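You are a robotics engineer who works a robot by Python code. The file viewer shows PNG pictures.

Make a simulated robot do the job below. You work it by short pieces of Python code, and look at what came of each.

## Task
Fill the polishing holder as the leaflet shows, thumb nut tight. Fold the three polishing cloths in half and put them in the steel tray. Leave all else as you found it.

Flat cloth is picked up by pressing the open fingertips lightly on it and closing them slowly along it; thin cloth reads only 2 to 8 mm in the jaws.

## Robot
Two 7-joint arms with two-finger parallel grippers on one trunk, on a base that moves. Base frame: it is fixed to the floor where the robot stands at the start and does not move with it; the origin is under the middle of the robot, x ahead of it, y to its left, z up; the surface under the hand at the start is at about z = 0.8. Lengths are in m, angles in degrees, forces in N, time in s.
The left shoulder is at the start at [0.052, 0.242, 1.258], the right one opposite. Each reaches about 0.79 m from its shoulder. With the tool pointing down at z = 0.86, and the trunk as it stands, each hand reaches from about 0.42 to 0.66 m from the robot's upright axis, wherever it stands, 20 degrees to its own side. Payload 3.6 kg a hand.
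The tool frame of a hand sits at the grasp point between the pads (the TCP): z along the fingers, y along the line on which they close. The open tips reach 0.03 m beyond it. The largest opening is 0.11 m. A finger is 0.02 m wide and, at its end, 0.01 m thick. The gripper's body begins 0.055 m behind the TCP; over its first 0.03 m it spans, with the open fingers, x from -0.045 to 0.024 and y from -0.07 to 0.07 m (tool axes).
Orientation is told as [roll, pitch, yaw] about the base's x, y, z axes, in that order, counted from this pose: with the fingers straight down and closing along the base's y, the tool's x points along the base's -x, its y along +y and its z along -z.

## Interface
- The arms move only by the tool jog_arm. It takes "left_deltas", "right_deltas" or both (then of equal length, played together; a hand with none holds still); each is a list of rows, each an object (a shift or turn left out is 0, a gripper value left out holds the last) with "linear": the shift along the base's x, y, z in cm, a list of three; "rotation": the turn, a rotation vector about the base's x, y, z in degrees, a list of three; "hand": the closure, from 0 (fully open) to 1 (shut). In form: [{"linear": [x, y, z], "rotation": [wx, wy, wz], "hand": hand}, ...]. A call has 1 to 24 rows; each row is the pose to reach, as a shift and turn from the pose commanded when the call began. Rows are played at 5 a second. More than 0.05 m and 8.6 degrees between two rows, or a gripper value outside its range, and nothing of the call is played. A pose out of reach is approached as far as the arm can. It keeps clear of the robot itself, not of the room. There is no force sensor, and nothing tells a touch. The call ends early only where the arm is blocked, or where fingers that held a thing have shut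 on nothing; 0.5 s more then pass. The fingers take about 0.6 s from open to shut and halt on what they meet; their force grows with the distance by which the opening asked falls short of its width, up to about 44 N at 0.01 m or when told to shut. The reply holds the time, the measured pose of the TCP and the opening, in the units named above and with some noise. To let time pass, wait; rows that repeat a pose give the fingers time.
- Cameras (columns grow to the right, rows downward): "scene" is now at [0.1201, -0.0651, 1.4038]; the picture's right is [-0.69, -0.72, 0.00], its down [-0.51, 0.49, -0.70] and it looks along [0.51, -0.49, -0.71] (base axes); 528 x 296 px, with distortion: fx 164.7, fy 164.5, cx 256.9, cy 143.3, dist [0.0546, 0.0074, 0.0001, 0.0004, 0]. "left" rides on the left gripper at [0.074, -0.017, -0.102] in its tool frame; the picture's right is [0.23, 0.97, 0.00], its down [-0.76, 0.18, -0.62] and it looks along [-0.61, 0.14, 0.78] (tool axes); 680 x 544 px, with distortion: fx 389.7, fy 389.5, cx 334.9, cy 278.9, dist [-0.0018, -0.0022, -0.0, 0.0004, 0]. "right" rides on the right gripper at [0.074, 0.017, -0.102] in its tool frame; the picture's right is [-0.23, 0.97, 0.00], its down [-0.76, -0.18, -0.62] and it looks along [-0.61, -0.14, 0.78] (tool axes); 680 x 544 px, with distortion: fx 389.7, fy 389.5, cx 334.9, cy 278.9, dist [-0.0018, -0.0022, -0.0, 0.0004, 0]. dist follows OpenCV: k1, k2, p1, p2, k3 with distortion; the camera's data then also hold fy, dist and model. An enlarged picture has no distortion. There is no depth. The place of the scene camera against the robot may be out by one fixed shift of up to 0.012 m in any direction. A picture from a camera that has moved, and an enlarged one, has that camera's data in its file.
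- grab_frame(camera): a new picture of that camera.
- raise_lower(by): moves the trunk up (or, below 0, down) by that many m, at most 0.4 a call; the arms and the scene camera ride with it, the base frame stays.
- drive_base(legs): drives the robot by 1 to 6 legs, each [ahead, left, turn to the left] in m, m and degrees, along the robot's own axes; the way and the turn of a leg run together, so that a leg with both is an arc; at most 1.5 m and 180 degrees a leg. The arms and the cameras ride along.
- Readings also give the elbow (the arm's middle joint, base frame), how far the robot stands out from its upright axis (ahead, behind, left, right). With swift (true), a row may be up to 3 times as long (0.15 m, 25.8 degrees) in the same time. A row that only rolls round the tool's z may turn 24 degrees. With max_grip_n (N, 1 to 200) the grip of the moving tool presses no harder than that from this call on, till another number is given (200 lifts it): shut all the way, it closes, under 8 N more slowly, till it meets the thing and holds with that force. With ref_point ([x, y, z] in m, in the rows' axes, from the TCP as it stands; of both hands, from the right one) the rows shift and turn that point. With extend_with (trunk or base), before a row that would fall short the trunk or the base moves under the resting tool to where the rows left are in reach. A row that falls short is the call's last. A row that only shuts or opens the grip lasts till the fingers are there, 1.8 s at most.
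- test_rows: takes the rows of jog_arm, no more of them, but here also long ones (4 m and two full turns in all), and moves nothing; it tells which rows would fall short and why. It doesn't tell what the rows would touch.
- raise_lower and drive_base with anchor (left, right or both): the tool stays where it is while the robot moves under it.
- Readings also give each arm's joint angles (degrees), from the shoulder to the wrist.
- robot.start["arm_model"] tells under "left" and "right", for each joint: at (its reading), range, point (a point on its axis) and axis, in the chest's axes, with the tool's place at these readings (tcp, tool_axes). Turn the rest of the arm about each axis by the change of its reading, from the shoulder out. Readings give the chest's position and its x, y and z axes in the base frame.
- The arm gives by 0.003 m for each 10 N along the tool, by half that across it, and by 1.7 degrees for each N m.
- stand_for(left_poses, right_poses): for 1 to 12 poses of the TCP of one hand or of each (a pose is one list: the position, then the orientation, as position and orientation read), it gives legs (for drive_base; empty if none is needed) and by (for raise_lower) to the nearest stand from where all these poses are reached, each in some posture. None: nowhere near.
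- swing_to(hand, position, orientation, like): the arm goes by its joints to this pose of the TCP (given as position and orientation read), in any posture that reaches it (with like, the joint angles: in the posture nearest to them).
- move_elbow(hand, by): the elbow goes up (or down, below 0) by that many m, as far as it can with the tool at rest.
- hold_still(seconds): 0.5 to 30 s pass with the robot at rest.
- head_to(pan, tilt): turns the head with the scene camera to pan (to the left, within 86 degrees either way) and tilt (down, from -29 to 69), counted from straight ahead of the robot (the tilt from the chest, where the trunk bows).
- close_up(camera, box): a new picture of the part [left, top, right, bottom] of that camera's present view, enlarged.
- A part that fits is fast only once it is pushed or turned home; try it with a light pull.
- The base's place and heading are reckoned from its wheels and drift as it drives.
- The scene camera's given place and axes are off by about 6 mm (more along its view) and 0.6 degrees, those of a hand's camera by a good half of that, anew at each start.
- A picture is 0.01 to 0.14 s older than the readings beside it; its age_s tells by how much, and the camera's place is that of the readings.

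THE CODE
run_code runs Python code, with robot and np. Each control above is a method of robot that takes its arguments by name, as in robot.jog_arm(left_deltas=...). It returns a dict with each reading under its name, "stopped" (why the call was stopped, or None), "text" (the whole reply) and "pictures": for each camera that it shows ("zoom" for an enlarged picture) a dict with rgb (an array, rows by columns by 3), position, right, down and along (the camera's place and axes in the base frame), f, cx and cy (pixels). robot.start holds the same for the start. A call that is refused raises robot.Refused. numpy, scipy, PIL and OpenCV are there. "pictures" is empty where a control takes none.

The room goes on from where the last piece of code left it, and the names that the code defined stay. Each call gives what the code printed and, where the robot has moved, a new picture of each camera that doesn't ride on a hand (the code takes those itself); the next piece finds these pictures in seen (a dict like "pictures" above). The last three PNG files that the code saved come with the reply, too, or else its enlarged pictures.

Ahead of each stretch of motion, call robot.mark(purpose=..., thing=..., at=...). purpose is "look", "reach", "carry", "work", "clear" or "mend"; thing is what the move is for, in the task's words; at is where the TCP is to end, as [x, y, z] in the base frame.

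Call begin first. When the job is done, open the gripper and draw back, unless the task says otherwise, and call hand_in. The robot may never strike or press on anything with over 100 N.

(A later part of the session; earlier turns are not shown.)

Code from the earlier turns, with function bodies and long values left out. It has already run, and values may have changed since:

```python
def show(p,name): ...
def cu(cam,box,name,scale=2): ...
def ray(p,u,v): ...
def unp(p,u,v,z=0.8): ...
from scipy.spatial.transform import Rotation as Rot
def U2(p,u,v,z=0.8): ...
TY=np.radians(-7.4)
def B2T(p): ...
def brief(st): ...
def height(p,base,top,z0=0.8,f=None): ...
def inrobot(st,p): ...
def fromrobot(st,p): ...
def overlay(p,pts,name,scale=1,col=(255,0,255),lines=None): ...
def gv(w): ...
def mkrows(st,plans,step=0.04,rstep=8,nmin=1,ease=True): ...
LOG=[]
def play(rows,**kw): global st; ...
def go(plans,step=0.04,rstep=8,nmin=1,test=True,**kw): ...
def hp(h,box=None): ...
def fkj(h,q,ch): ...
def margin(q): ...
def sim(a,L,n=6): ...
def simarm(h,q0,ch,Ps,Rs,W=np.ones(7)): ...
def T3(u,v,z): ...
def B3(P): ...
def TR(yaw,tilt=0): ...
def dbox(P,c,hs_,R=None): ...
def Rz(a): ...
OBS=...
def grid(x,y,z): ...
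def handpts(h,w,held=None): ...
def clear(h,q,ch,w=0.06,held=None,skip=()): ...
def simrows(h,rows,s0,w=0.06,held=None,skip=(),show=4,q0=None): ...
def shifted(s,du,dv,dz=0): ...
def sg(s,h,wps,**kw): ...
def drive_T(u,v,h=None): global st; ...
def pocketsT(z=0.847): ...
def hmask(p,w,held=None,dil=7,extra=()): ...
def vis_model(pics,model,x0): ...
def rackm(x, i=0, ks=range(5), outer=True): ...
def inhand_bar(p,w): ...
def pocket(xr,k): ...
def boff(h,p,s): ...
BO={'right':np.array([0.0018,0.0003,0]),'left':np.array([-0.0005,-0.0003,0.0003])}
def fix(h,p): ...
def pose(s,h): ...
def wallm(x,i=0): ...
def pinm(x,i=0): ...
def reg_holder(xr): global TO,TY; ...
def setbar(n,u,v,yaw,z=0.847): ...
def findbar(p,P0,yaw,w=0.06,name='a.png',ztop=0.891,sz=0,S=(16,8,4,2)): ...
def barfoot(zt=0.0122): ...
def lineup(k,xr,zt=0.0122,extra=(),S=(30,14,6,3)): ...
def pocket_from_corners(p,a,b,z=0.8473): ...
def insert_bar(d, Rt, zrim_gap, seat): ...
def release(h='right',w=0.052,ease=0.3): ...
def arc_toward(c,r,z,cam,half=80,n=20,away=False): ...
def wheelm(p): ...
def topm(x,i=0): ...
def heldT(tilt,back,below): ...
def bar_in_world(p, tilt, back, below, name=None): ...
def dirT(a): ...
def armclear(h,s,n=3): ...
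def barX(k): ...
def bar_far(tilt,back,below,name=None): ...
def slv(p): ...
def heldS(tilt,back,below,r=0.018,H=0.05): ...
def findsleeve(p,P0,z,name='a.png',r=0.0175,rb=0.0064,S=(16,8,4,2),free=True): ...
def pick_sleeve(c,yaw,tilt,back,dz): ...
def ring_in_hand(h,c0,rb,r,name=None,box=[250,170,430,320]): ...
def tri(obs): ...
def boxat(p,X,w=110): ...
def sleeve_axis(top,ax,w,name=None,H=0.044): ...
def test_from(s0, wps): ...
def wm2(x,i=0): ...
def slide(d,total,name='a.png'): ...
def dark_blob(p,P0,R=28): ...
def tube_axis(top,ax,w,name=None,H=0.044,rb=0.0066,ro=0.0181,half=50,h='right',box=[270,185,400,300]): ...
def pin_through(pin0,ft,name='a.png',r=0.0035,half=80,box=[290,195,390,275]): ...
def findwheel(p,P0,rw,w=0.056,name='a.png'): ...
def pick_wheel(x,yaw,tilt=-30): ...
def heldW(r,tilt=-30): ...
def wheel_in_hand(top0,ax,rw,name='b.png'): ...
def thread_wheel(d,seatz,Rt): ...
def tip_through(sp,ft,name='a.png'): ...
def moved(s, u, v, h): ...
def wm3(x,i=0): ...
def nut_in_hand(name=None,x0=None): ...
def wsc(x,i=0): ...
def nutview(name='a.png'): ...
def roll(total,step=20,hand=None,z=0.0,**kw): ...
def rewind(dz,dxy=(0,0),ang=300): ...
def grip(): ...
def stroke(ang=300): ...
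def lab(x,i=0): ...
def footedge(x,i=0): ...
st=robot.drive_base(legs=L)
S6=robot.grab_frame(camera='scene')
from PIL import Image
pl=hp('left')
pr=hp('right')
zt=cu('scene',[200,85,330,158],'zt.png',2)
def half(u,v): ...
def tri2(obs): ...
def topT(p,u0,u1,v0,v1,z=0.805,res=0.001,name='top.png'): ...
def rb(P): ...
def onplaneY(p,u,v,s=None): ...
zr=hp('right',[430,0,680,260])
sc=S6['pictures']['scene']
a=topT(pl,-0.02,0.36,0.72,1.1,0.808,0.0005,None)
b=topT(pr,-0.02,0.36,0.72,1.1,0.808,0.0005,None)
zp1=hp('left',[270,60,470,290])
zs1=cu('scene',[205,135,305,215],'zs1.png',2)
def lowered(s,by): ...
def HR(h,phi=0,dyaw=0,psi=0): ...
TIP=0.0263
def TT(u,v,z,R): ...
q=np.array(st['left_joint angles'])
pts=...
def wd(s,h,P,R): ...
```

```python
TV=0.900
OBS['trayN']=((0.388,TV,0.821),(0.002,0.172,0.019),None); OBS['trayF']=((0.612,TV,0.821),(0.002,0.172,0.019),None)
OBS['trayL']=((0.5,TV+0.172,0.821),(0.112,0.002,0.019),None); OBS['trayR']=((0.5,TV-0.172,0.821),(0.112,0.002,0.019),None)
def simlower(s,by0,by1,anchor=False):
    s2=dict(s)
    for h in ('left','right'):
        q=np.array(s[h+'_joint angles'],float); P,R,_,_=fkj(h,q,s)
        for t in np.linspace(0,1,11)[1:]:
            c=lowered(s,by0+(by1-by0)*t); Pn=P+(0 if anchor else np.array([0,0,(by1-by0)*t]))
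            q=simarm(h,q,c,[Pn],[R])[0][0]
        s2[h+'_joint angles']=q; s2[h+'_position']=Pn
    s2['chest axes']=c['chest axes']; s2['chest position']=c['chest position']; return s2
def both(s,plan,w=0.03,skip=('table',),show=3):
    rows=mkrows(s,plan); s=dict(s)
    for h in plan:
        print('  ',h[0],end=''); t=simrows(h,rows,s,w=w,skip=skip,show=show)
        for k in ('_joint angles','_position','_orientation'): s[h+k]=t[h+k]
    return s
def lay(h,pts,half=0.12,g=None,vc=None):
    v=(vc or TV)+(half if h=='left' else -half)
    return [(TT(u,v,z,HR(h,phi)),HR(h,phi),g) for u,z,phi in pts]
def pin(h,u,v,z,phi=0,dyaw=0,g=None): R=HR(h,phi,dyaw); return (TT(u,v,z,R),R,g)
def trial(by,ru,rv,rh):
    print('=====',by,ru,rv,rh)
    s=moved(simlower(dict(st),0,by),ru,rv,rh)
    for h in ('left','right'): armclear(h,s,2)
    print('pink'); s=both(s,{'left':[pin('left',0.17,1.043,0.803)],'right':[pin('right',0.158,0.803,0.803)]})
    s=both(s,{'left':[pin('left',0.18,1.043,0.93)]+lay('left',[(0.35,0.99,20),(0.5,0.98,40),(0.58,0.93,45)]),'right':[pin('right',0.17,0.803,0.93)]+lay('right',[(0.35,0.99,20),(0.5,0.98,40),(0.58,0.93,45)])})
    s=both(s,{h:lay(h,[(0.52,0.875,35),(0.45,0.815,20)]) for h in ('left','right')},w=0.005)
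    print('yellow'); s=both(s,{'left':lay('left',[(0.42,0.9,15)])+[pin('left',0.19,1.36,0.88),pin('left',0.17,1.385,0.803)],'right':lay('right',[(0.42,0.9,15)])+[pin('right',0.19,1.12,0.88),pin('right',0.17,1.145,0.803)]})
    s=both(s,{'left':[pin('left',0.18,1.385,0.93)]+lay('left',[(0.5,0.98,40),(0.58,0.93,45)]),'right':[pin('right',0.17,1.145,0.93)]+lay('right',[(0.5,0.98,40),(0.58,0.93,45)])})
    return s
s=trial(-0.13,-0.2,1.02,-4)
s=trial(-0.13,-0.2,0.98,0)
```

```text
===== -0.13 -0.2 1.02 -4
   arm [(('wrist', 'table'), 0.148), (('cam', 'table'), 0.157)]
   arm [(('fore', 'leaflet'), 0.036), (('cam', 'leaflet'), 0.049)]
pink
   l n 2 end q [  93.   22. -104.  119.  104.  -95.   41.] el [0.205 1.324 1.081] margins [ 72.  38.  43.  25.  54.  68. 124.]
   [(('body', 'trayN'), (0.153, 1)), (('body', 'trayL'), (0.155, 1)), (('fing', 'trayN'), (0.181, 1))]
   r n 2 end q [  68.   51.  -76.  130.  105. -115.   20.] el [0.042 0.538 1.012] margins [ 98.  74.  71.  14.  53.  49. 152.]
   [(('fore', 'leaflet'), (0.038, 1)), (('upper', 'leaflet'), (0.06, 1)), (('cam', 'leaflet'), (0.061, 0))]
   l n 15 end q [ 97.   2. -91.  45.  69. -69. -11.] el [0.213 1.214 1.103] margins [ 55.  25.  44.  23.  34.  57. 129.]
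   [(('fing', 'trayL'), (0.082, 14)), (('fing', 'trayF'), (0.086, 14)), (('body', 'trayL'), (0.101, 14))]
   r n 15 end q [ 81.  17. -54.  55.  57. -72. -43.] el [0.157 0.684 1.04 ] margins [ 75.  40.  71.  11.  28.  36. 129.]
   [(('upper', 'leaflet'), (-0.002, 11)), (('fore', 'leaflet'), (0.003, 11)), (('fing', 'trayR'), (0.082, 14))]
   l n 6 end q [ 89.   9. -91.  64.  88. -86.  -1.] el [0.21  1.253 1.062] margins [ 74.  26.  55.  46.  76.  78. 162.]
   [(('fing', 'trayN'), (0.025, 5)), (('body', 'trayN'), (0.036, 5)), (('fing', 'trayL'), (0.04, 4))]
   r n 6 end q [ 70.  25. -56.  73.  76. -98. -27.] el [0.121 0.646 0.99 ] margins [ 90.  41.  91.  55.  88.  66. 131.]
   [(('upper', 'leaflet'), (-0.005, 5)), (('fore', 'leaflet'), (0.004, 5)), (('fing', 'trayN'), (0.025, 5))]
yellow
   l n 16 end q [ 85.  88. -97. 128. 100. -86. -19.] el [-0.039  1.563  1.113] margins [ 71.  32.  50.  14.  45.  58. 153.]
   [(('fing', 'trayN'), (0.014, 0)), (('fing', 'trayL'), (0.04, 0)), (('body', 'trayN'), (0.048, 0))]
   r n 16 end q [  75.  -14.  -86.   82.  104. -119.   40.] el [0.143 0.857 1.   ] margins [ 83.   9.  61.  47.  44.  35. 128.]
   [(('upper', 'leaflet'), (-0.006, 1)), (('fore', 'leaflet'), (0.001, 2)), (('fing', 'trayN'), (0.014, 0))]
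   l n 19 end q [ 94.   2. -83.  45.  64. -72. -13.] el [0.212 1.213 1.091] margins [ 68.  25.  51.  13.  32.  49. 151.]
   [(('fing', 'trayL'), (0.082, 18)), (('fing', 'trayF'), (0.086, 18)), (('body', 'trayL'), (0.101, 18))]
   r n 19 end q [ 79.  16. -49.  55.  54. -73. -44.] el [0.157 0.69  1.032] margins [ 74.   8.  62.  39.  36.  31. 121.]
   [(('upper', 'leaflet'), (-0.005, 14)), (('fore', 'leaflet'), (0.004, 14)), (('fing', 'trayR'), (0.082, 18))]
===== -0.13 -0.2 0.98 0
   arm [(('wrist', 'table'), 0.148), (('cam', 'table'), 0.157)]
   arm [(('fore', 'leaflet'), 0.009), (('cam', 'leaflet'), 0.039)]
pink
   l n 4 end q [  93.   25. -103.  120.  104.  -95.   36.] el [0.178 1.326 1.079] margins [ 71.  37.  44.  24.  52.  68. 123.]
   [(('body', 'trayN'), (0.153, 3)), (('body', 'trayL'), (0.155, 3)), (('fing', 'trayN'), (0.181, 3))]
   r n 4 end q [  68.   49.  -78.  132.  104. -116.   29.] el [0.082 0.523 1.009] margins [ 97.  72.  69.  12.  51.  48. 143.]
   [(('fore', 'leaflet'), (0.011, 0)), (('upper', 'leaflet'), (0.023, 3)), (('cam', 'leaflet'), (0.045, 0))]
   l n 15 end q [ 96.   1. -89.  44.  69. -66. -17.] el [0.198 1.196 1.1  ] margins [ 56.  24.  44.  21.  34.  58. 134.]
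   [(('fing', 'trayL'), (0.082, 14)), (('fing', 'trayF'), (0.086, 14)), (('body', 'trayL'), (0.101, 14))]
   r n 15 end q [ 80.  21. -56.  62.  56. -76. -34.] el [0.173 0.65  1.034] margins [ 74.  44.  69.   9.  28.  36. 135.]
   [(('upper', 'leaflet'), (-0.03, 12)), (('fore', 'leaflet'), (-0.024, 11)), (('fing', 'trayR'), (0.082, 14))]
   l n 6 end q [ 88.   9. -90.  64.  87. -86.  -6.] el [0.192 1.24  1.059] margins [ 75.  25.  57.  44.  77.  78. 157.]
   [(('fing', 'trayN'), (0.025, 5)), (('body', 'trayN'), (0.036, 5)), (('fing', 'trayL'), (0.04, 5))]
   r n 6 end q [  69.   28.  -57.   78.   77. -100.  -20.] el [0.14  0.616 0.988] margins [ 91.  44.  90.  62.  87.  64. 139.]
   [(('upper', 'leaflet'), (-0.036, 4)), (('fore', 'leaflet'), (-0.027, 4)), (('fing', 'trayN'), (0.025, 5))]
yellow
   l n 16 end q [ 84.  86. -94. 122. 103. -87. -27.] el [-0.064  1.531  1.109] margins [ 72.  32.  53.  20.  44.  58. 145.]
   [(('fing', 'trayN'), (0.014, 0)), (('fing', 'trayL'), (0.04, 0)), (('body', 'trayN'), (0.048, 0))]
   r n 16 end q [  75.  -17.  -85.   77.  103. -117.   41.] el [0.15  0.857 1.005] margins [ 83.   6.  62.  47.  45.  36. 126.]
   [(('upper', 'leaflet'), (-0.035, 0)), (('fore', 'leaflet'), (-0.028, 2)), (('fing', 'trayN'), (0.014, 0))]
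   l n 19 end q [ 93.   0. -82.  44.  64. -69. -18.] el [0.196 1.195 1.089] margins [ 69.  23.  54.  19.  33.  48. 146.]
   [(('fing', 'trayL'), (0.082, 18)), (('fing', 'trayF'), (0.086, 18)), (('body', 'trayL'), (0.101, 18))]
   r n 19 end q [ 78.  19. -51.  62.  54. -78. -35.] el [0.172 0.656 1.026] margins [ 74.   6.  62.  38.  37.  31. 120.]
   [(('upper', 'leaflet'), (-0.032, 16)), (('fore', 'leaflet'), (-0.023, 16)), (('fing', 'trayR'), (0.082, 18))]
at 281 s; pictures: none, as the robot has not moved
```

```python
zl_=cu('scene',[130,200,230,260],'zleg.png',2)
def U3(u,v,z): return B3(unp(sc,(u+.5)/3-.5,(v+.5)/3-.5,z))[0].round(3)
print(U3(580,752,0),U3(592,738,0),U3(1157,750,0),U3(1148,735,0))
import io,contextlib
def path_eval(by,ru,rv,rh,el=0):
    s=moved(simlower(dict(st),0,by),ru,rv,rh); out={}
    for h in ('left','right'):
        v0=1.043 if h=='left' else 0.803
        W=[pin(h,0.165,v0,0.803),pin(h,0.175,v0,0.93)]+lay(h,[(0.35,0.99,20),(0.5,0.98,40),(0.575,0.93,45),(0.52,0.875,35),(0.45,0.815,20),(0.42,0.9,15)])+[pin(h,0.17,v0+0.342,0.88),pin(h,0.17,v0+0.342,0.803)]
        P,R,_,_=fkj(h,s[h+'_joint angles'],s); Ps=[];Rs=[]
        for P1,R1,_ in W:
            rv_=Rot.from_matrix(R1@R.T).as_rotvec()
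            for t in (0.25,0.5,0.75,1): Ps.append(P+(P1-P)*t); Rs.append(Rot.from_rotvec(rv_*t).as_matrix()@R)
            P,R=P1,R1
        o=simarm(h,s[h+'_joint angles'],s,Ps,Rs); Q=np.array([a[0] for a in o])
        out[h+'_j4']=(Q[:,3].min().round(),Q[:,3].max().round()); out[h+'_j2']=Q[:,1].min().round()
        if h=='right':
            out['leaf']=round(min(v for q,_ in o[::2] for k,v in clear(h,q,s,0.03,None,[k for k in OBS if k!='leaflet']).items()),3)
    return out
for by in (-0.1,-0.15,-0.2):
    for ru,rv,rh in [(-0.2,1.06,-5),(-0.2,1.06,-10),(-0.2,1.1,-10),(-0.23,1.08,-10),(-0.2,1.1,-5)]:
        print(by,(ru,rv,rh),{k:(tuple(map(float,v)) if isinstance(v,tuple) else float(v)) for k,v in path_eval(by,ru,rv,rh).items()})
```

```text
[0.037 1.392 0.   ] [0.063 1.371 0.   ] [0.035 0.043 0.   ] [0.064 0.047 0.   ]
-0.1 (-0.2, 1.06, -5) {'left_j4': (31.0, 134.0), 'left_j2': -8.0, 'right_j4': (49.0, 128.0), 'right_j2': -8.0, 'leaf': 0.034}
-0.1 (-0.2, 1.06, -10) {'left_j4': (48.0, 137.0), 'left_j2': 5.0, 'right_j4': (34.0, 124.0), 'right_j2': -15.0, 'leaf': 0.049}
-0.1 (-0.2, 1.1, -10) {'left_j4': (33.0, 139.0), 'left_j2': -5.0, 'right_j4': (30.0, 124.0), 'right_j2': -7.0, 'leaf': 0.066}
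-0.1 (-0.23, 1.08, -10) {'left_j4': (18.0, 132.0), 'left_j2': -10.0, 'right_j4': (-66.0, 122.0), 'right_j2': -75.0, 'leaf': 0.077}
-0.1 (-0.2, 1.1, -5) {'left_j4': (-113.0, 112.0), 'left_j2': -55.0, 'right_j4': (47.0, 127.0), 'right_j2': -1.0, 'leaf': 0.055}
-0.15 (-0.2, 1.06, -5) {'left_j4': (43.0, 137.0), 'left_j2': -2.0, 'right_j4': (58.0, 131.0), 'right_j2': -9.0, 'leaf': 0.006}
-0.15 (-0.2, 1.06, -10) {'left_j4': (56.0, 140.0), 'left_j2': 9.0, 'right_j4': (46.0, 127.0), 'right_j2': -15.0, 'leaf': 0.023}
-0.15 (-0.2, 1.1, -10) {'left_j4': (45.0, 143.0), 'left_j2': 0.0, 'right_j4': (44.0, 127.0), 'right_j2': -8.0, 'leaf': 0.045}
-0.15 (-0.23, 1.08, -10) {'left_j4': (33.0, 136.0), 'left_j2': -3.0, 'right_j4': (12.0, 125.0), 'right_j2': -12.0, 'leaf': 0.06}
-0.15 (-0.2, 1.1, -5) {'left_j4': (24.0, 139.0), 'left_j2': -15.0, 'right_j4': (56.0, 130.0), 'right_j2': -1.0, 'leaf': 0.03}
-0.2 (-0.2, 1.06, -5) {'left_j4': (50.0, 139.0), 'left_j2': 0.0, 'right_j4': (63.0, 135.0), 'right_j2': -9.0, 'leaf': -0.014}
-0.2 (-0.2, 1.06, -10) {'left_j4': (62.0, 142.0), 'left_j2': 11.0, 'right_j4': (53.0, 130.0), 'right_j2': -16.0, 'leaf': 0.002}
-0.2 (-0.2, 1.1, -10) {'left_j4': (52.0, 145.0), 'left_j2': 3.0, 'right_j4': (51.0, 130.0), 'right_j2': -8.0, 'leaf': 0.025}
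-0.2 (-0.23, 1.08, -10) {'left_j4': (42.0, 138.0), 'left_j2': 1.0, 'right_j4': (30.0, 129.0), 'right_j2': -13.0, 'leaf': 0.038}
-0.2 (-0.2, 1.1, -5) {'left_j4': (36.0, 142.0), 'left_j2': -10.0, 'right_j4': (61.0, 134.0), 'right_j2': -2.0, 'leaf': 0.011}
at 281 s; pictures: zleg.png
```

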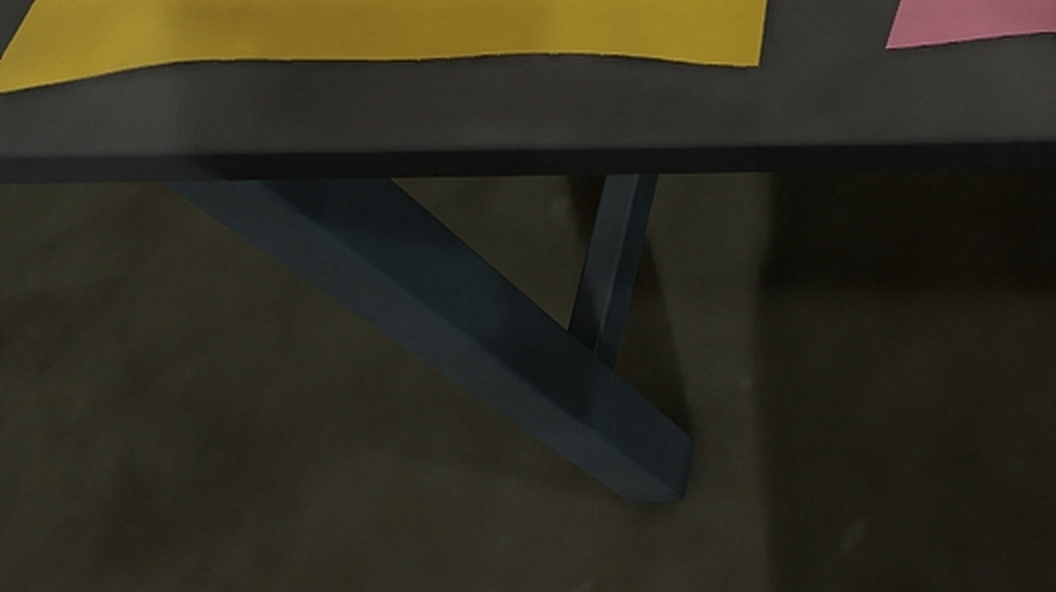

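```python
def R3(p,u,v,z): return inrobot(st,unp(p,*half(u,v),z)).round(3)
print('rollers',R3(pr,878,45,0.09),R3(pr,920,335,0.09),R3(pr,950,372,0.12),R3(pl,470,130,0.09),R3(pl,410,187,0.13),R3(pl,350,180,0.22),R3(pl,500,10,0.22),R3(pl,460,120,0.2))
robot.mark(purpose='reach',thing='pink polishing cloth',at=[float(x) for x in T3(0.165,0.92,0.83)])
st=robot.raise_lower(by=-0.11,anchor='both'); LOG.append({k:v for k,v in st.items() if k not in('pictures','text')})
brief(st); print(st['chest axes'],inrobot(st,st['chest position']))
pr=hp('right'); pl=hp('left')
lines=[]
for z_ in (0.6,0.7,0.8): lines.append(np.array([rb([x,0,z_]) for x in np.linspace(0.05,0.3,7)]))
for x in (0.1,0.15,0.2): lines.append(np.array([rb([x,0,z_]) for z_ in np.linspace(0.3,0.9,8)]))
overlay(pr,[],'o1.png',2,lines=lines);
```

```text
rollers [ 0.188 -0.156  0.09 ] [0.185 0.191 0.09 ] [0.159 0.242 0.12 ] [ 0.188 -0.176  0.09 ] [ 0.143 -0.25   0.13 ] [ 0.102 -0.237  0.22 ] [ 0.21  -0.036  0.22 ] [ 0.192 -0.144  0.2  ]
stopped None
clock 283.3
left_position [0.2584, -0.5974, 1.0001]
left_orientation [0.3, 0.0, -89.5]
left_grip_width 0.0596
left_joint angles [113.6, 14.1, -94.3, 116.0, 131.9, -100.7, 50.5]
left_elbow [0.3219, -0.317, 1.2181]
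right_position [0.2607, -0.8435, 1.0005]
right_orientation [0.2, 0.2, 76.8]
right_grip_width 0.0539
right_joint angles [93.0, 58.4, -72.7, 127.6, 138.6, -126.7, 28.9]
right_elbow [0.098, -1.0748, 1.1341]
robot x, y, heading [-0.1036, -0.5488, -8.1]
stands out [0.46, 0.32, 0.35, 0.56]
chest position [-0.0365, -0.5585, 1.1525]
[[0.9738, -0.138, -0.1807], [0.1403, 0.9901, 0.0001], [0.1789, -0.0255, 0.9835]] [ 0.0678 -0.0001  1.1525]
at 283 s; pictures: scene, o1.png
```

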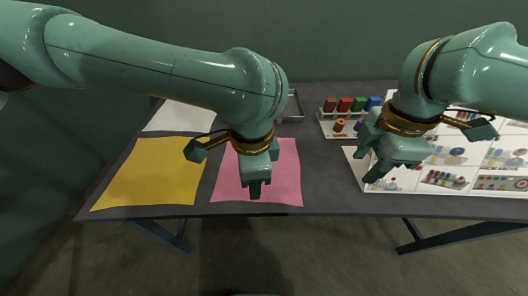

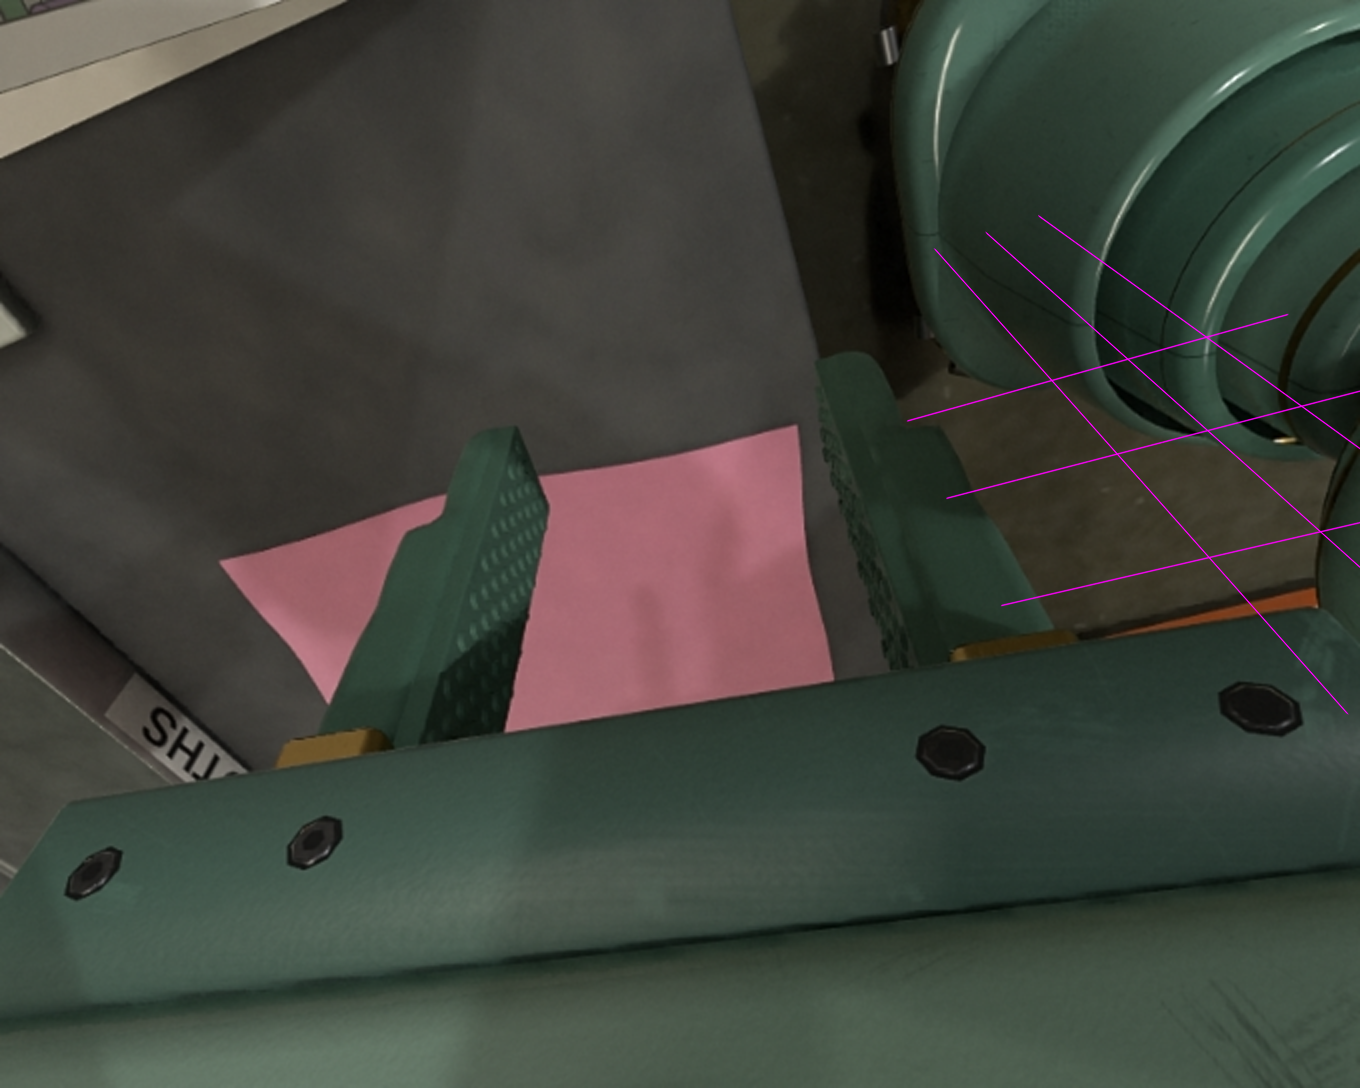

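```python
def trial2(ru,rv,rh):
    print('=====',ru,rv,rh)
    u0,v0=B2T(st['robot x, y, heading']); h0=st['robot x, y, heading'][2]-np.degrees(TY)
    for t in (0.5,0.75,1): s=moved(dict(st),u0+(ru-u0)*t,v0+(rv-v0)*t,h0+(rh-h0)*t); armclear('right',s,2)
    print(B3(s['left_position']),B3(s['right_position']))
    print('pink'); s=both(s,{'left':[pin('left',0.17,1.043,0.803)],'right':[pin('right',0.158,0.803,0.803)]},show=2)
    s=both(s,{'left':[pin('left',0.18,1.043,0.93)]+lay('left',[(0.35,0.99,20),(0.5,0.98,40),(0.58,0.93,45)]),'right':[pin('right',0.17,0.803,0.93)]+lay('right',[(0.35,0.99,20),(0.5,0.98,40),(0.58,0.93,45)])},show=2)
    s=both(s,{h:lay(h,[(0.52,0.875,35),(0.45,0.815,20)]) for h in ('left','right')},w=0.005,show=2)
    print('yellow'); s=both(s,{'left':lay('left',[(0.42,0.9,15)])+[pin('left',0.19,1.36,0.88),pin('left',0.17,1.385,0.803)],'right':lay('right',[(0.42,0.9,15)])+[pin('right',0.19,1.12,0.88),pin('right',0.17,1.145,0.803)]},show=2)
    return s
s=trial2(-0.19,1.065,-8); s=trial2(-0.19,1.08,-7)
```

```text
===== -0.19 1.065 -8
   arm [(('cam', 'leaflet'), 0.115), (('wrist', 'leaflet'), 0.119)]
   arm [(('cam', 'leaflet'), 0.098), (('wrist', 'leaflet'), 0.117)]
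   arm [(('cam', 'leaflet'), 0.09), (('fore', 'leaflet'), 0.108)]
[[0.1721 1.017  1.0001]] [[0.1748 0.7709 1.0005]]
pink
   l n 6 end q [  90.   17. -105.  116.  101.  -93.   47.] el [0.236 1.316 1.089] margins [ 58.  37.  42.  26.  34.  64. 121.]
   [(('body', 'trayN'), (0.154, 5)), (('body', 'trayL'), (0.156, 5))]
   r n 6 end q [  62.   53.  -73.  127.  100. -112.    9.] el [-0.001  0.561  1.024] margins [ 79.  76.  74.  14.  28.  38. 144.]
   [(('fore', 'leaflet'), (0.066, 5)), (('cam', 'leaflet'), (0.084, 2))]
   l n 15 end q [ 95.   3. -95.  49.  68. -71.  -2.] el [0.236 1.235 1.119] margins [ 58.  26.  42.  24.  38.  58. 123.]
   [(('fing', 'trayL'), (0.082, 14)), (('fing', 'trayF'), (0.086, 14))]
   r n 15 end q [ 80.  15. -53.  50.  57. -66. -51.] el [0.146 0.717 1.056] margins [ 82.  38.  74.  13.  33.  38. 121.]
   [(('upper', 'leaflet'), (0.03, 11)), (('fore', 'leaflet'), (0.032, 10))]
   l n 6 end q [ 87.   8. -94.  64.  86. -85.   5.] el [0.233 1.265 1.077] margins [ 75.  26.  52.  49.  78.  79. 167.]
   [(('fing', 'trayN'), (0.025, 5)), (('body', 'trayN'), (0.036, 5))]
   r n 6 end q [ 68.  23. -54.  68.  74. -93. -36.] el [0.105 0.679 1.004] margins [ 92.  39.  93.  50.  90.  71. 122.]
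   [(('fing', 'trayN'), (0.025, 5)), (('upper', 'leaflet'), (0.034, 5))]
yellow
   l n 16 end q [  83.   88. -103.  134.   91.  -82.   -9.] el [0.006 1.596 1.132] margins [ 72.  32.  44.   7.  51.  62. 150.]
   [(('fing', 'trayN'), (0.014, 0)), (('fing', 'trayL'), (0.04, 0))]
   r n 16 end q [  70.  -10.  -86.   89.  101. -120.   39.] el [0.133 0.859 0.997] margins [ 88.  13.  61.  45.  47.  35. 129.]
   [(('fing', 'trayN'), (0.014, 0)), (('upper', 'leaflet'), (0.028, 3))]
===== -0.19 1.08 -7
   arm [(('cam', 'leaflet'), 0.116), (('wrist', 'leaflet'), 0.126)]
   arm [(('cam', 'leaflet'), 0.104), (('fore', 'leaflet'), 0.124)]
   arm [(('cam', 'leaflet'), 0.104), (('fore', 'leaflet'), 0.109)]
[[0.1729 1.0384 1.0001]] [[0.1799 0.7923 1.0005]]
pink
   l n 6 end q [  90.   13. -105.  112.  102.  -93.   47.] el [0.233 1.317 1.088] margins [ 58.  36.  42.  27.  34.  64. 121.]
   [(('body', 'trayN'), (0.154, 5)), (('body', 'trayL'), (0.156, 5))]
   r n 6 end q [  60.   57.  -71.  127.   99. -110.    5.] el [-0.009  0.567  1.032] margins [ 79.  80.  75.  14.  28.  38. 144.]
   [(('fore', 'leaflet'), (0.073, 5)), (('cam', 'leaflet'), (0.095, 2))]
   l n 15 end q [ 95.  -3. -95.  41.  68. -68.  -6.] el [0.226 1.225 1.118] margins [ 58.  20.  43.  28.  38.  58. 123.]
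   [(('fing', 'trayL'), (0.082, 14)), (('fing', 'trayF'), (0.086, 14))]
   r n 15 end q [ 79.  18. -52.  51.  58. -66. -52.] el [0.145 0.721 1.053] margins [ 83.  41.  76.  12.  33.  38. 120.]
   [(('upper', 'leaflet'), (0.035, 11)), (('fore', 'leaflet'), (0.037, 10))]
   l n 6 end q [ 87.   3. -94.  59.  86. -85.   3.] el [0.226 1.261 1.076] margins [ 75.  21.  52.  41.  78.  79. 168.]
   [(('fing', 'trayN'), (0.025, 5)), (('body', 'trayN'), (0.036, 5))]
   r n 6 end q [ 67.  26. -53.  69.  75. -93. -38.] el [0.103 0.684 1.004] margins [ 92.  42.  94.  51.  89.  71. 121.]
   [(('fing', 'trayN'), (0.025, 5)), (('body', 'trayN'), (0.036, 5))]
yellow
   l n 16 end q [  81.   84. -100.  134.   91.  -84.   -4.] el [0.018 1.608 1.124] margins [ 73.  27.  47.   7.  50.  61. 149.]
   [(('fing', 'trayN'), (0.014, 0)), (('fing', 'trayL'), (0.04, 0))]
   r n 16 end q [  70.   -6.  -87.   93.  101. -120.   40.] el [0.139 0.858 0.997] margins [ 88.  17.  60.  42.  47.  36. 128.]
   [(('fing', 'trayN'), (0.014, 0)), (('upper', 'leaflet'), (0.033, 2))]
at 283 s; pictures: none, as the robot has not moved
```

```python
robot.mark(purpose='reach',thing='pink polishing cloth',at=[float(x) for x in T3(0.165,0.92,1.0)])
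drive_T(-0.195,1.08,-7.5); brief(st)
pl=hp('left'); pr=hp('right')
a=topT(pl,-0.05,0.65,0.6,1.2,0.805,0.001,None); b=topT(pr,-0.05,0.65,0.6,1.2,0.805,0.001,None)
Image.fromarray(np.hstack([a,b])).save('t2.png')
Image.fromarray(np.hstack([pl['rgb'],pr['rgb']])).save('h2.png')
z6=cu('scene',[90,60,400,270],'z6.png',2)
```

```text
robot T [-0.187  1.081] -7.4 right T [0.1775 0.7908 1.    ]
stopped None
clock 286.0
left_position [0.433, -0.5255, 1.0]
left_orientation [0.3, 0.0, -96.0]
left_grip_width 0.0596
left_joint angles [113.5, 14.1, -94.3, 116.0, 131.8, -100.7, 50.5]
left_elbow [0.529, -0.253, 1.2171]
right_position [0.4085, -0.7698, 1.0]
right_orientation [0.2, 0.2, 70.4]
right_grip_width 0.0539
right_joint angles [92.9, 58.3, -72.7, 127.5, 138.5, -126.6, 28.9]
right_elbow [0.222, -0.982, 1.133]
robot x, y, heading [0.084, -0.4357, -14.7]
stands out [0.46, 0.31, 0.35, 0.56]
chest position [0.1447, -0.4534, 1.1525]
at 286 s; pictures: scene, t2.png, h2.png, z6.png
```

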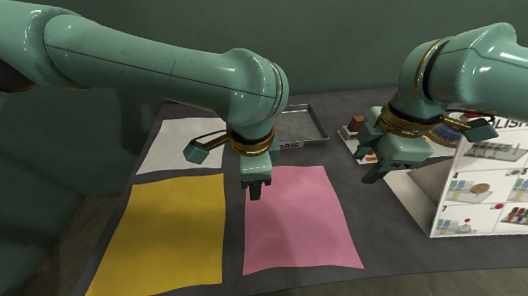

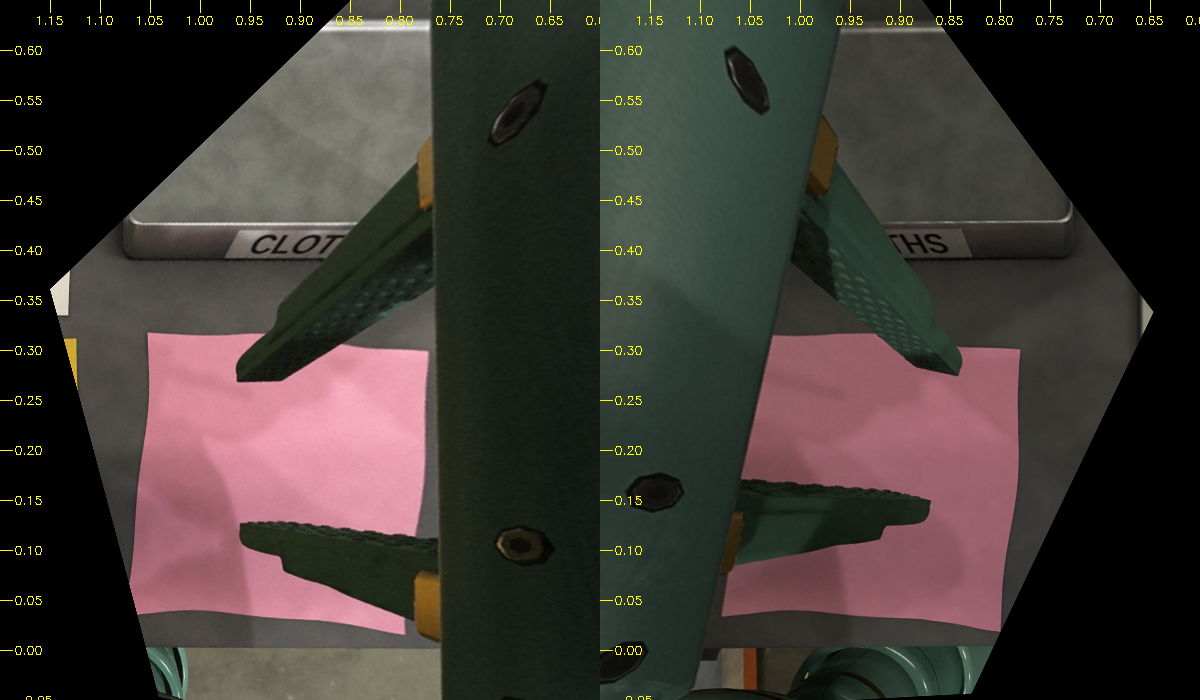

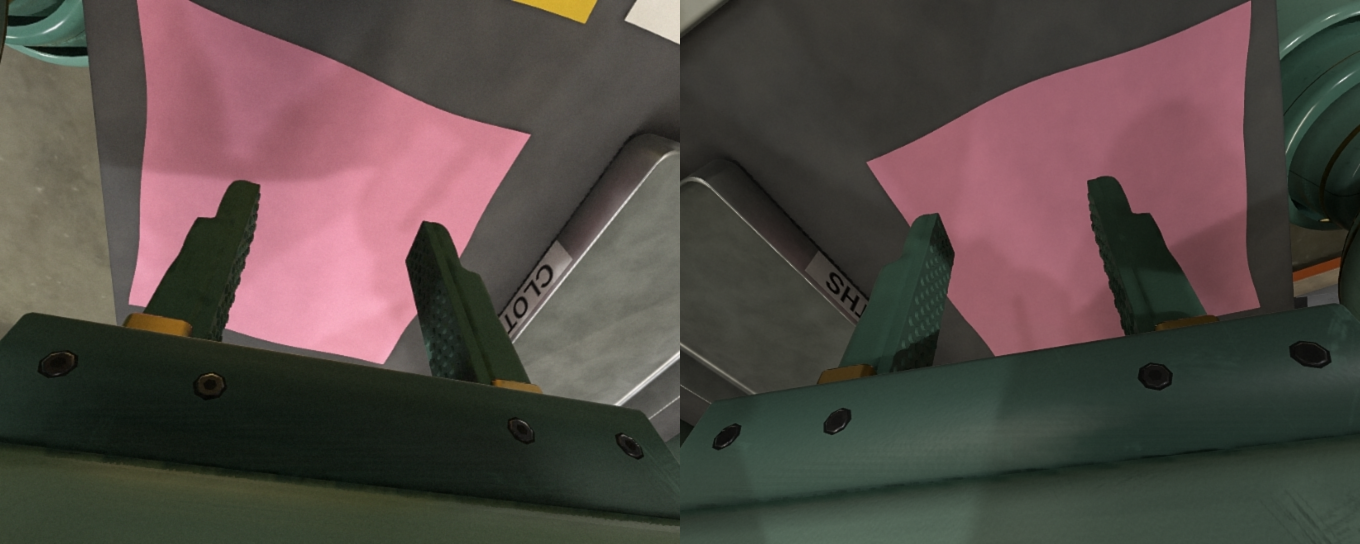

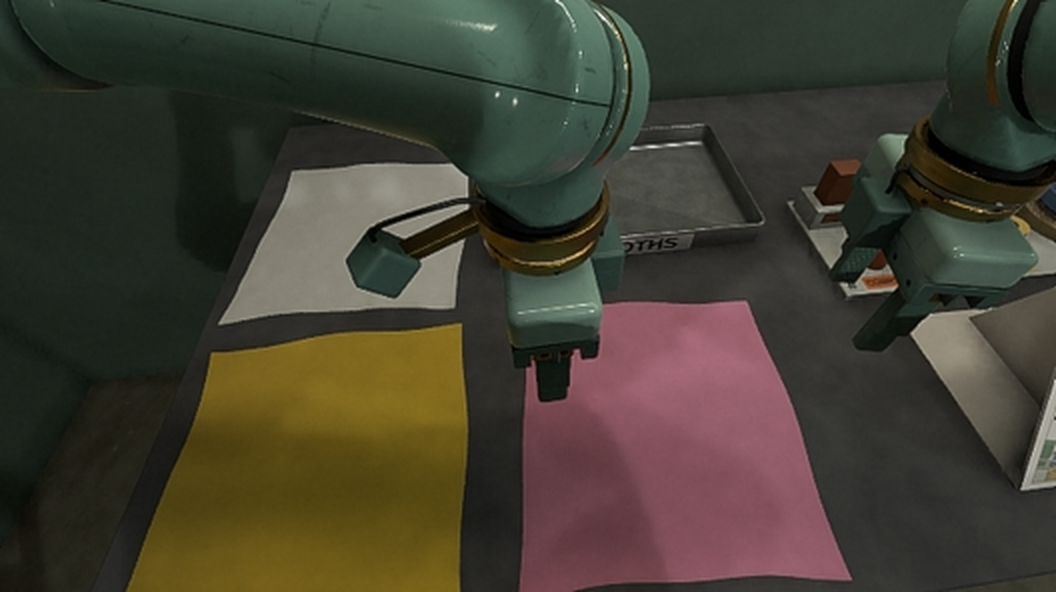

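```python
for obs in ([(pl,129,303.5),(pr,571,1)],[(pl,384,363),(pr,187,161)]):
    X,r_=tri2(obs); print(B3(X)[0].round(4),r_)
zc_=0.808
C={n:B3(unp(p,u,v,zc_))[0][:2] for n,(p,u,v) in dict(fl=(pl,530,134),nrL=(pl,129,303.5),frL=(pl,384,363),fr=(pr,187,161),nr=(pr,571,1),nl=(pr,579,306)).items()}
print({k:v.round(4) for k,v in C.items()})
print('edge',B3(unp(pl,90,5,0.803)).round(4),B3(unp(pl,113,320,0.803)).round(4),B3(unp(pr,597,5,0.803)).round(4),B3(unp(pr,613,300,0.803)).round(4))
a=topT(pl,-0.02,0.36,0.72,1.1,zc_,0.0005,None); b=topT(pr,-0.02,0.36,0.72,1.1,zc_,0.0005,None)
Image.fromarray(np.hstack([a,b])).save('t2.png')
for h in ('left','right'): print(h,B3(pose(st,h)[0]).round(4),B3(st[h+'_position']).round(4),BO[h])
```

```text
[0.0191 0.8001 0.8084] [0.0009 0.0009]
[0.2975 0.7792 0.8096] [0.0002 0.0002]
{'fl': array([0.3157, 1.0536]), 'nrL': array([0.018 , 0.7993]), 'frL': array([0.2986, 0.7772]), 'fr': array([0.2982, 0.7795]), 'nr': array([0.0199, 0.8   ]), 'nl': array([0.0359, 1.0738])}
edge [[0.0069 1.0526 0.803 ]] [[-0.0022  0.7647  0.803 ]] [[0.0031 0.8106 0.803 ]] [[0.0017 1.0861 0.803 ]]
left [[0.1708 1.0363 1.0001]] [[0.1707 1.0362 1.    ]] [-0.0005 -0.0003  0.0003]
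right [[0.1772 0.7908 1.    ]] [[0.1775 0.7908 1.    ]] [0.0018 0.0003 0.    ]
at 286 s; pictures: t2.png
```

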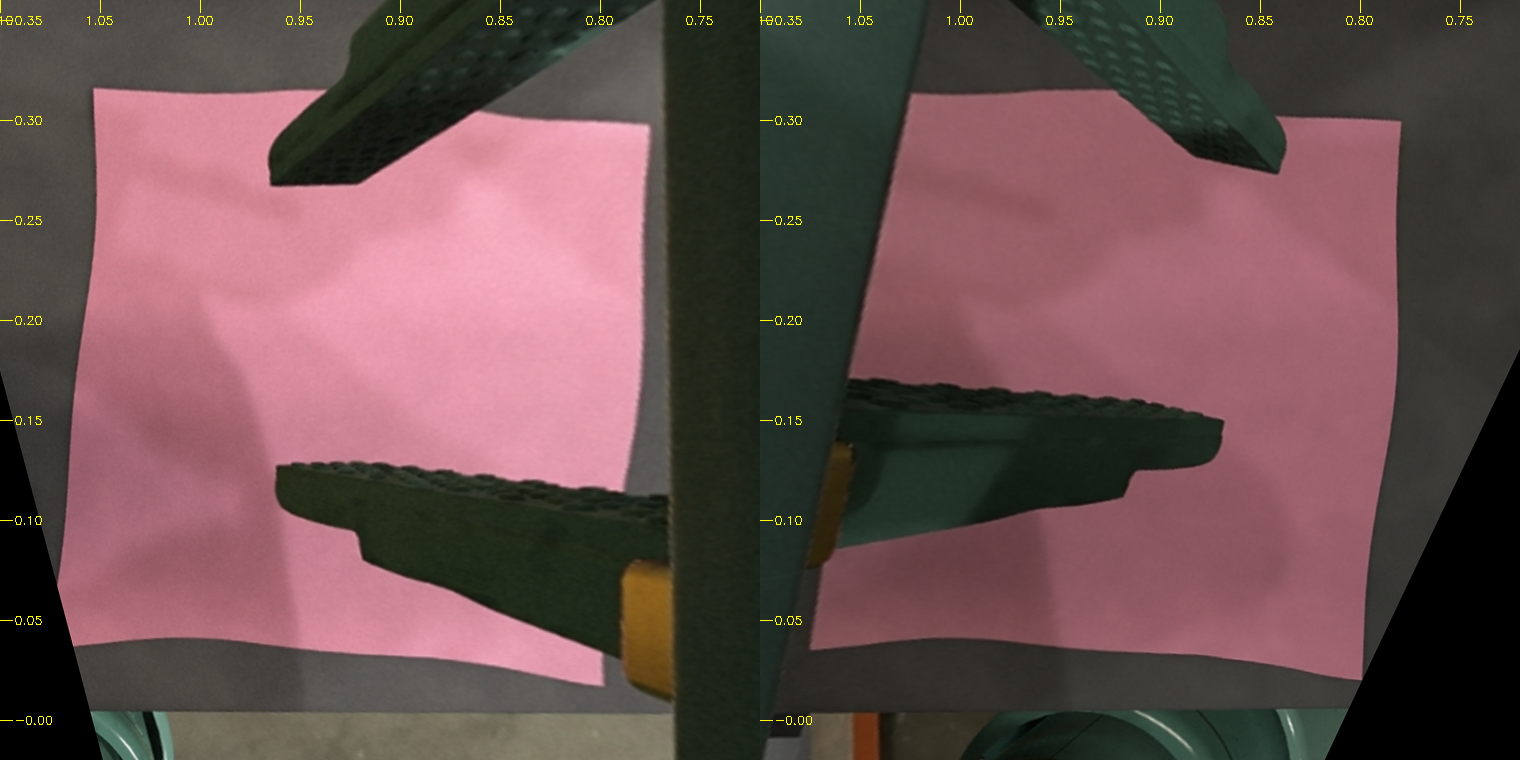

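```python
PK={'left':(0.176,1.039),'right':(0.162,0.804)}; DY=-3.5
robot.mark(purpose='reach',thing='pink polishing cloth',at=[float(x) for x in T3(*PK['right'],0.83)])
plan={h:[pin(h,*PK[h],0.86,0,DY,gv(0.04)),pin(h,*PK[h],0.818,0,DY,gv(0.04)),pin(h,*PK[h],0.8035,0,DY,gv(0.04))] for h in PK}
go(plan,step=0.03)
def tips(h):
    P,R=pose(st,h); return B3(P+R[:,2]*TIP)[0]
for h in PK: print(h,tips(h).round(4),st[h+'_orientation'],st[h+'_grip_width'],st[h+'_joint angles'],B3(st[h+'_elbow']).round(3))
def h2(name='h2.png'):
    global pl,pr
    pl=hp('left'); pr=hp('right'); Image.fromarray(np.hstack([pl['rgb'],pr['rgb']])).save(name)
h2(); print(inrobot(st,st['chest position']))
```

```text
left [0.1758 1.0392 0.8064] [0.2, 0.3, -100.6] 0.0395 [90.0, 13.3, -104.0, 110.6, 102.8, -94.4, 42.4] [[0.232 1.315 1.087]]
right [0.1623 0.8041 0.806 ] [-0.1, 0.2, 79.3] 0.0393 [62.4, 55.7, -72.7, 126.0, 100.0, -109.8, 8.7] [[-0.005  0.568  1.034]]
[ 0.0626 -0.0009  1.1534]
at 288 s; pictures: scene, h2.png
```

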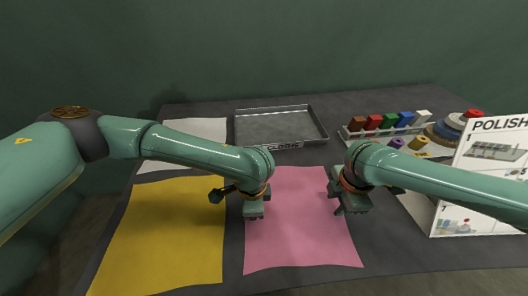

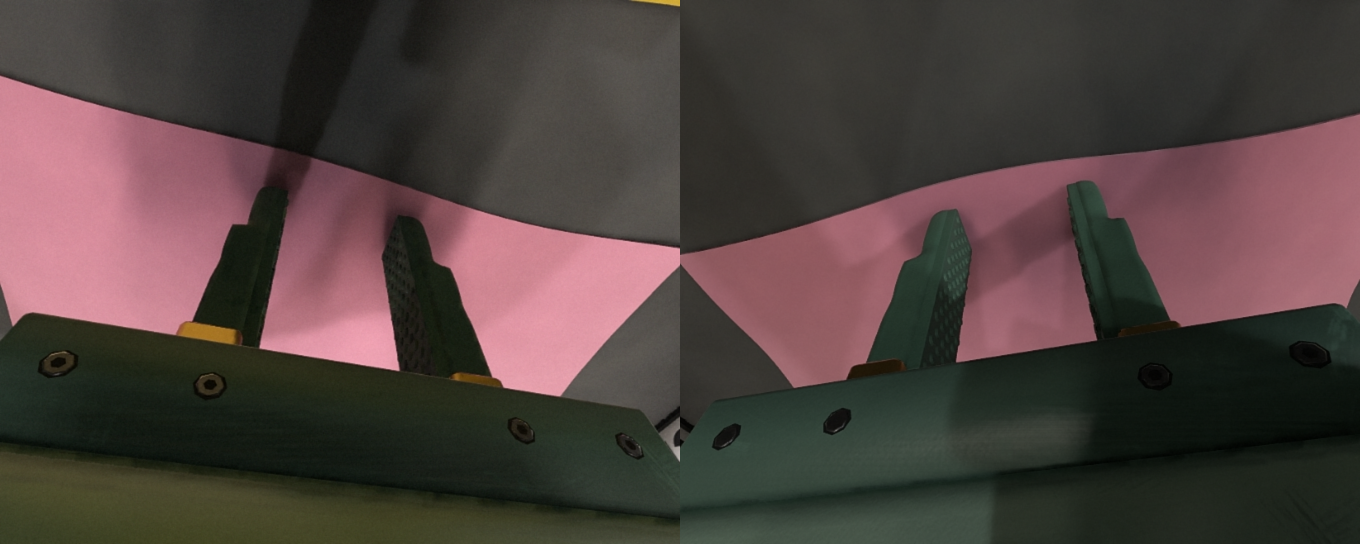

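```python
robot.mark(purpose='work',thing='pink polishing cloth',at=[float(x) for x in st['right_position']])
def closeslow(ws=(0.034,0.028,0.022,0.016,0.009,0.0),hands=('left','right')):
    return play({h+'_deltas':[{'hand':gv(w)} for w in ws] for h in hands})
closeslow()
for h in PK: print(h,tips(h).round(4),st[h+'_orientation'],st[h+'_grip_width'])
h2()
```

```text
left [0.1763 1.0388 0.8065] [0.4, -0.2, -101.0] 0.0022
right [0.1618 0.8042 0.806 ] [-0.2, 0.1, 79.1] 0.0027
at 296 s; pictures: scene, h2.png
```

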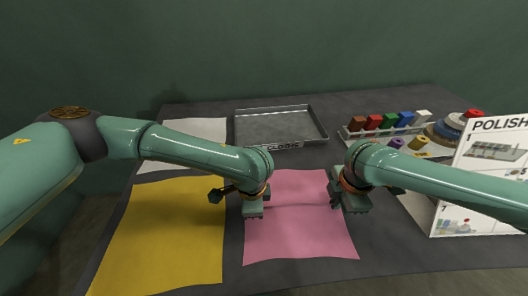

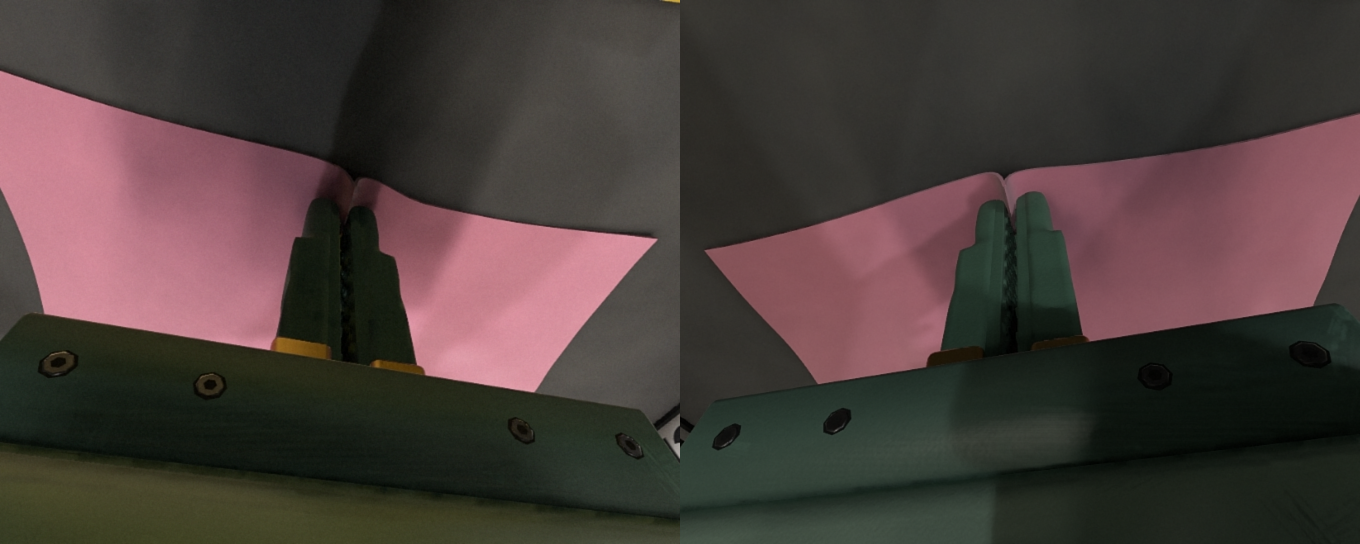

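```python
HALF=np.linalg.norm(tips('left')[:2]-tips('right')[:2])/2; print(HALF)
robot.mark(purpose='work',thing='pink polishing cloth',at=[float(x) for x in T3(0.26,TV-HALF,1.0)])
plan={h:[pin(h,*PK[h],0.87,0,DY),pin(h,PK[h][0]+0.015,PK[h][1]-0.004,0.93,2,DY*0.7)]+lay(h,[(0.26,0.975,12)],HALF,vc=0.91) for h in PK}
go(plan,step=0.025)
for h in PK: print(h,tips(h).round(4),st[h+'_orientation'],st[h+'_grip_width'],st[h+'_joint angles'],B3(st[h+'_elbow']).round(3))
h2(); z7=cu('scene',[170,70,390,250],'z7.png',2)
```

```text
0.11752658926988152
left [0.2595 1.0288 0.9711] [11.6, 0.2, -97.2] 0.0022 [111.9, 13.7, -95.8, 106.7, 121.1, -104.0, 42.9] [[0.232 1.316 1.209]]
right [0.2602 0.7933 0.9724] [-11.7, -0.1, 82.8] 0.0027 [85.1, 52.0, -64.6, 119.0, 121.2, -123.6, 8.2] [[0.042 0.575 1.106]]
at 299 s; pictures: scene, h2.png, z7.png
```

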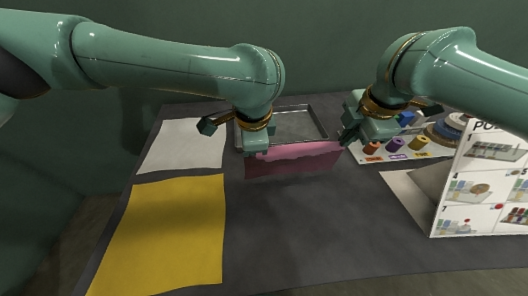

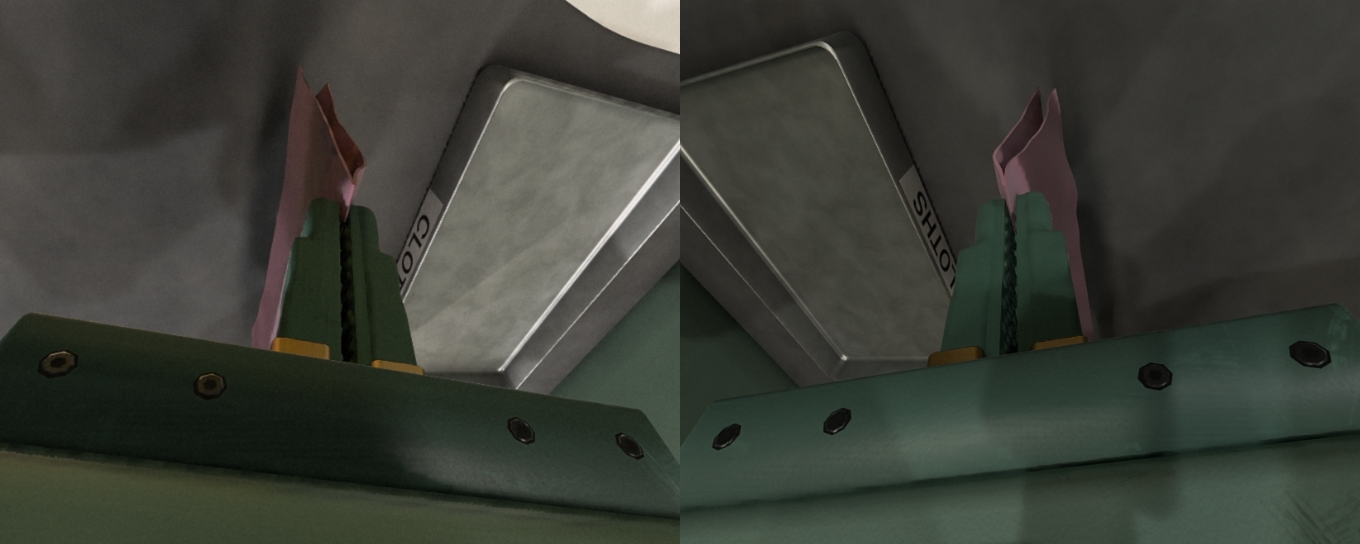

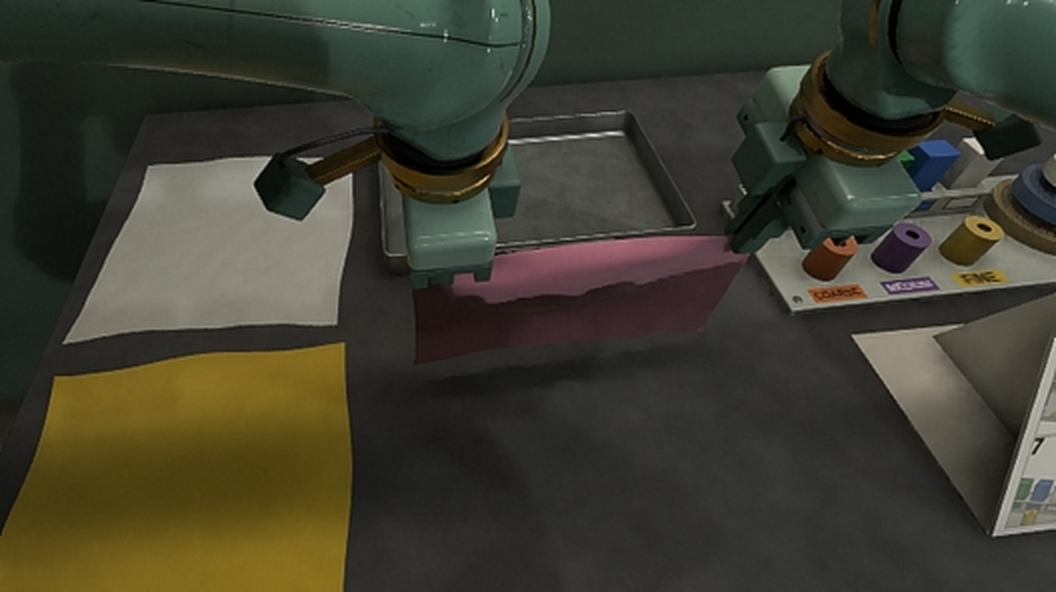

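```python
for obs in ([(pl,301,66),(z7,*half(415,363))],[(pr,375,88),(z7,*half(703,330))]):
    X,r_=tri2(obs); print('hem',B3(X)[0].round(4),r_)
for n,(p,u,v) in dict(nl=(pl,506,82),fr=(pl,499,371),nr=(pr,150,44),fl=(pr,165,359)).items(): print(n,B3(unp(p,u,v,0.84))[0].round(4))
a=topT(pl,0.3,0.7,0.65,1.15,0.84,0.00075,None); b=topT(pr,0.3,0.7,0.65,1.15,0.84,0.00075,None)
Image.fromarray(np.hstack([a,b])).save('t2.png')
```

```text
hem [0.2555 1.0582 0.844 ] [0.0032 0.0032]
hem [0.2588 0.7822 0.8382] [0.0014 0.0014]
nl [0.3926 1.0724 0.84  ]
fr [0.572  0.7611 0.84  ]
nr [0.3954 0.7314 0.84  ]
fl [0.5713 1.0471 0.84  ]
at 299 s; pictures: t2.png
```

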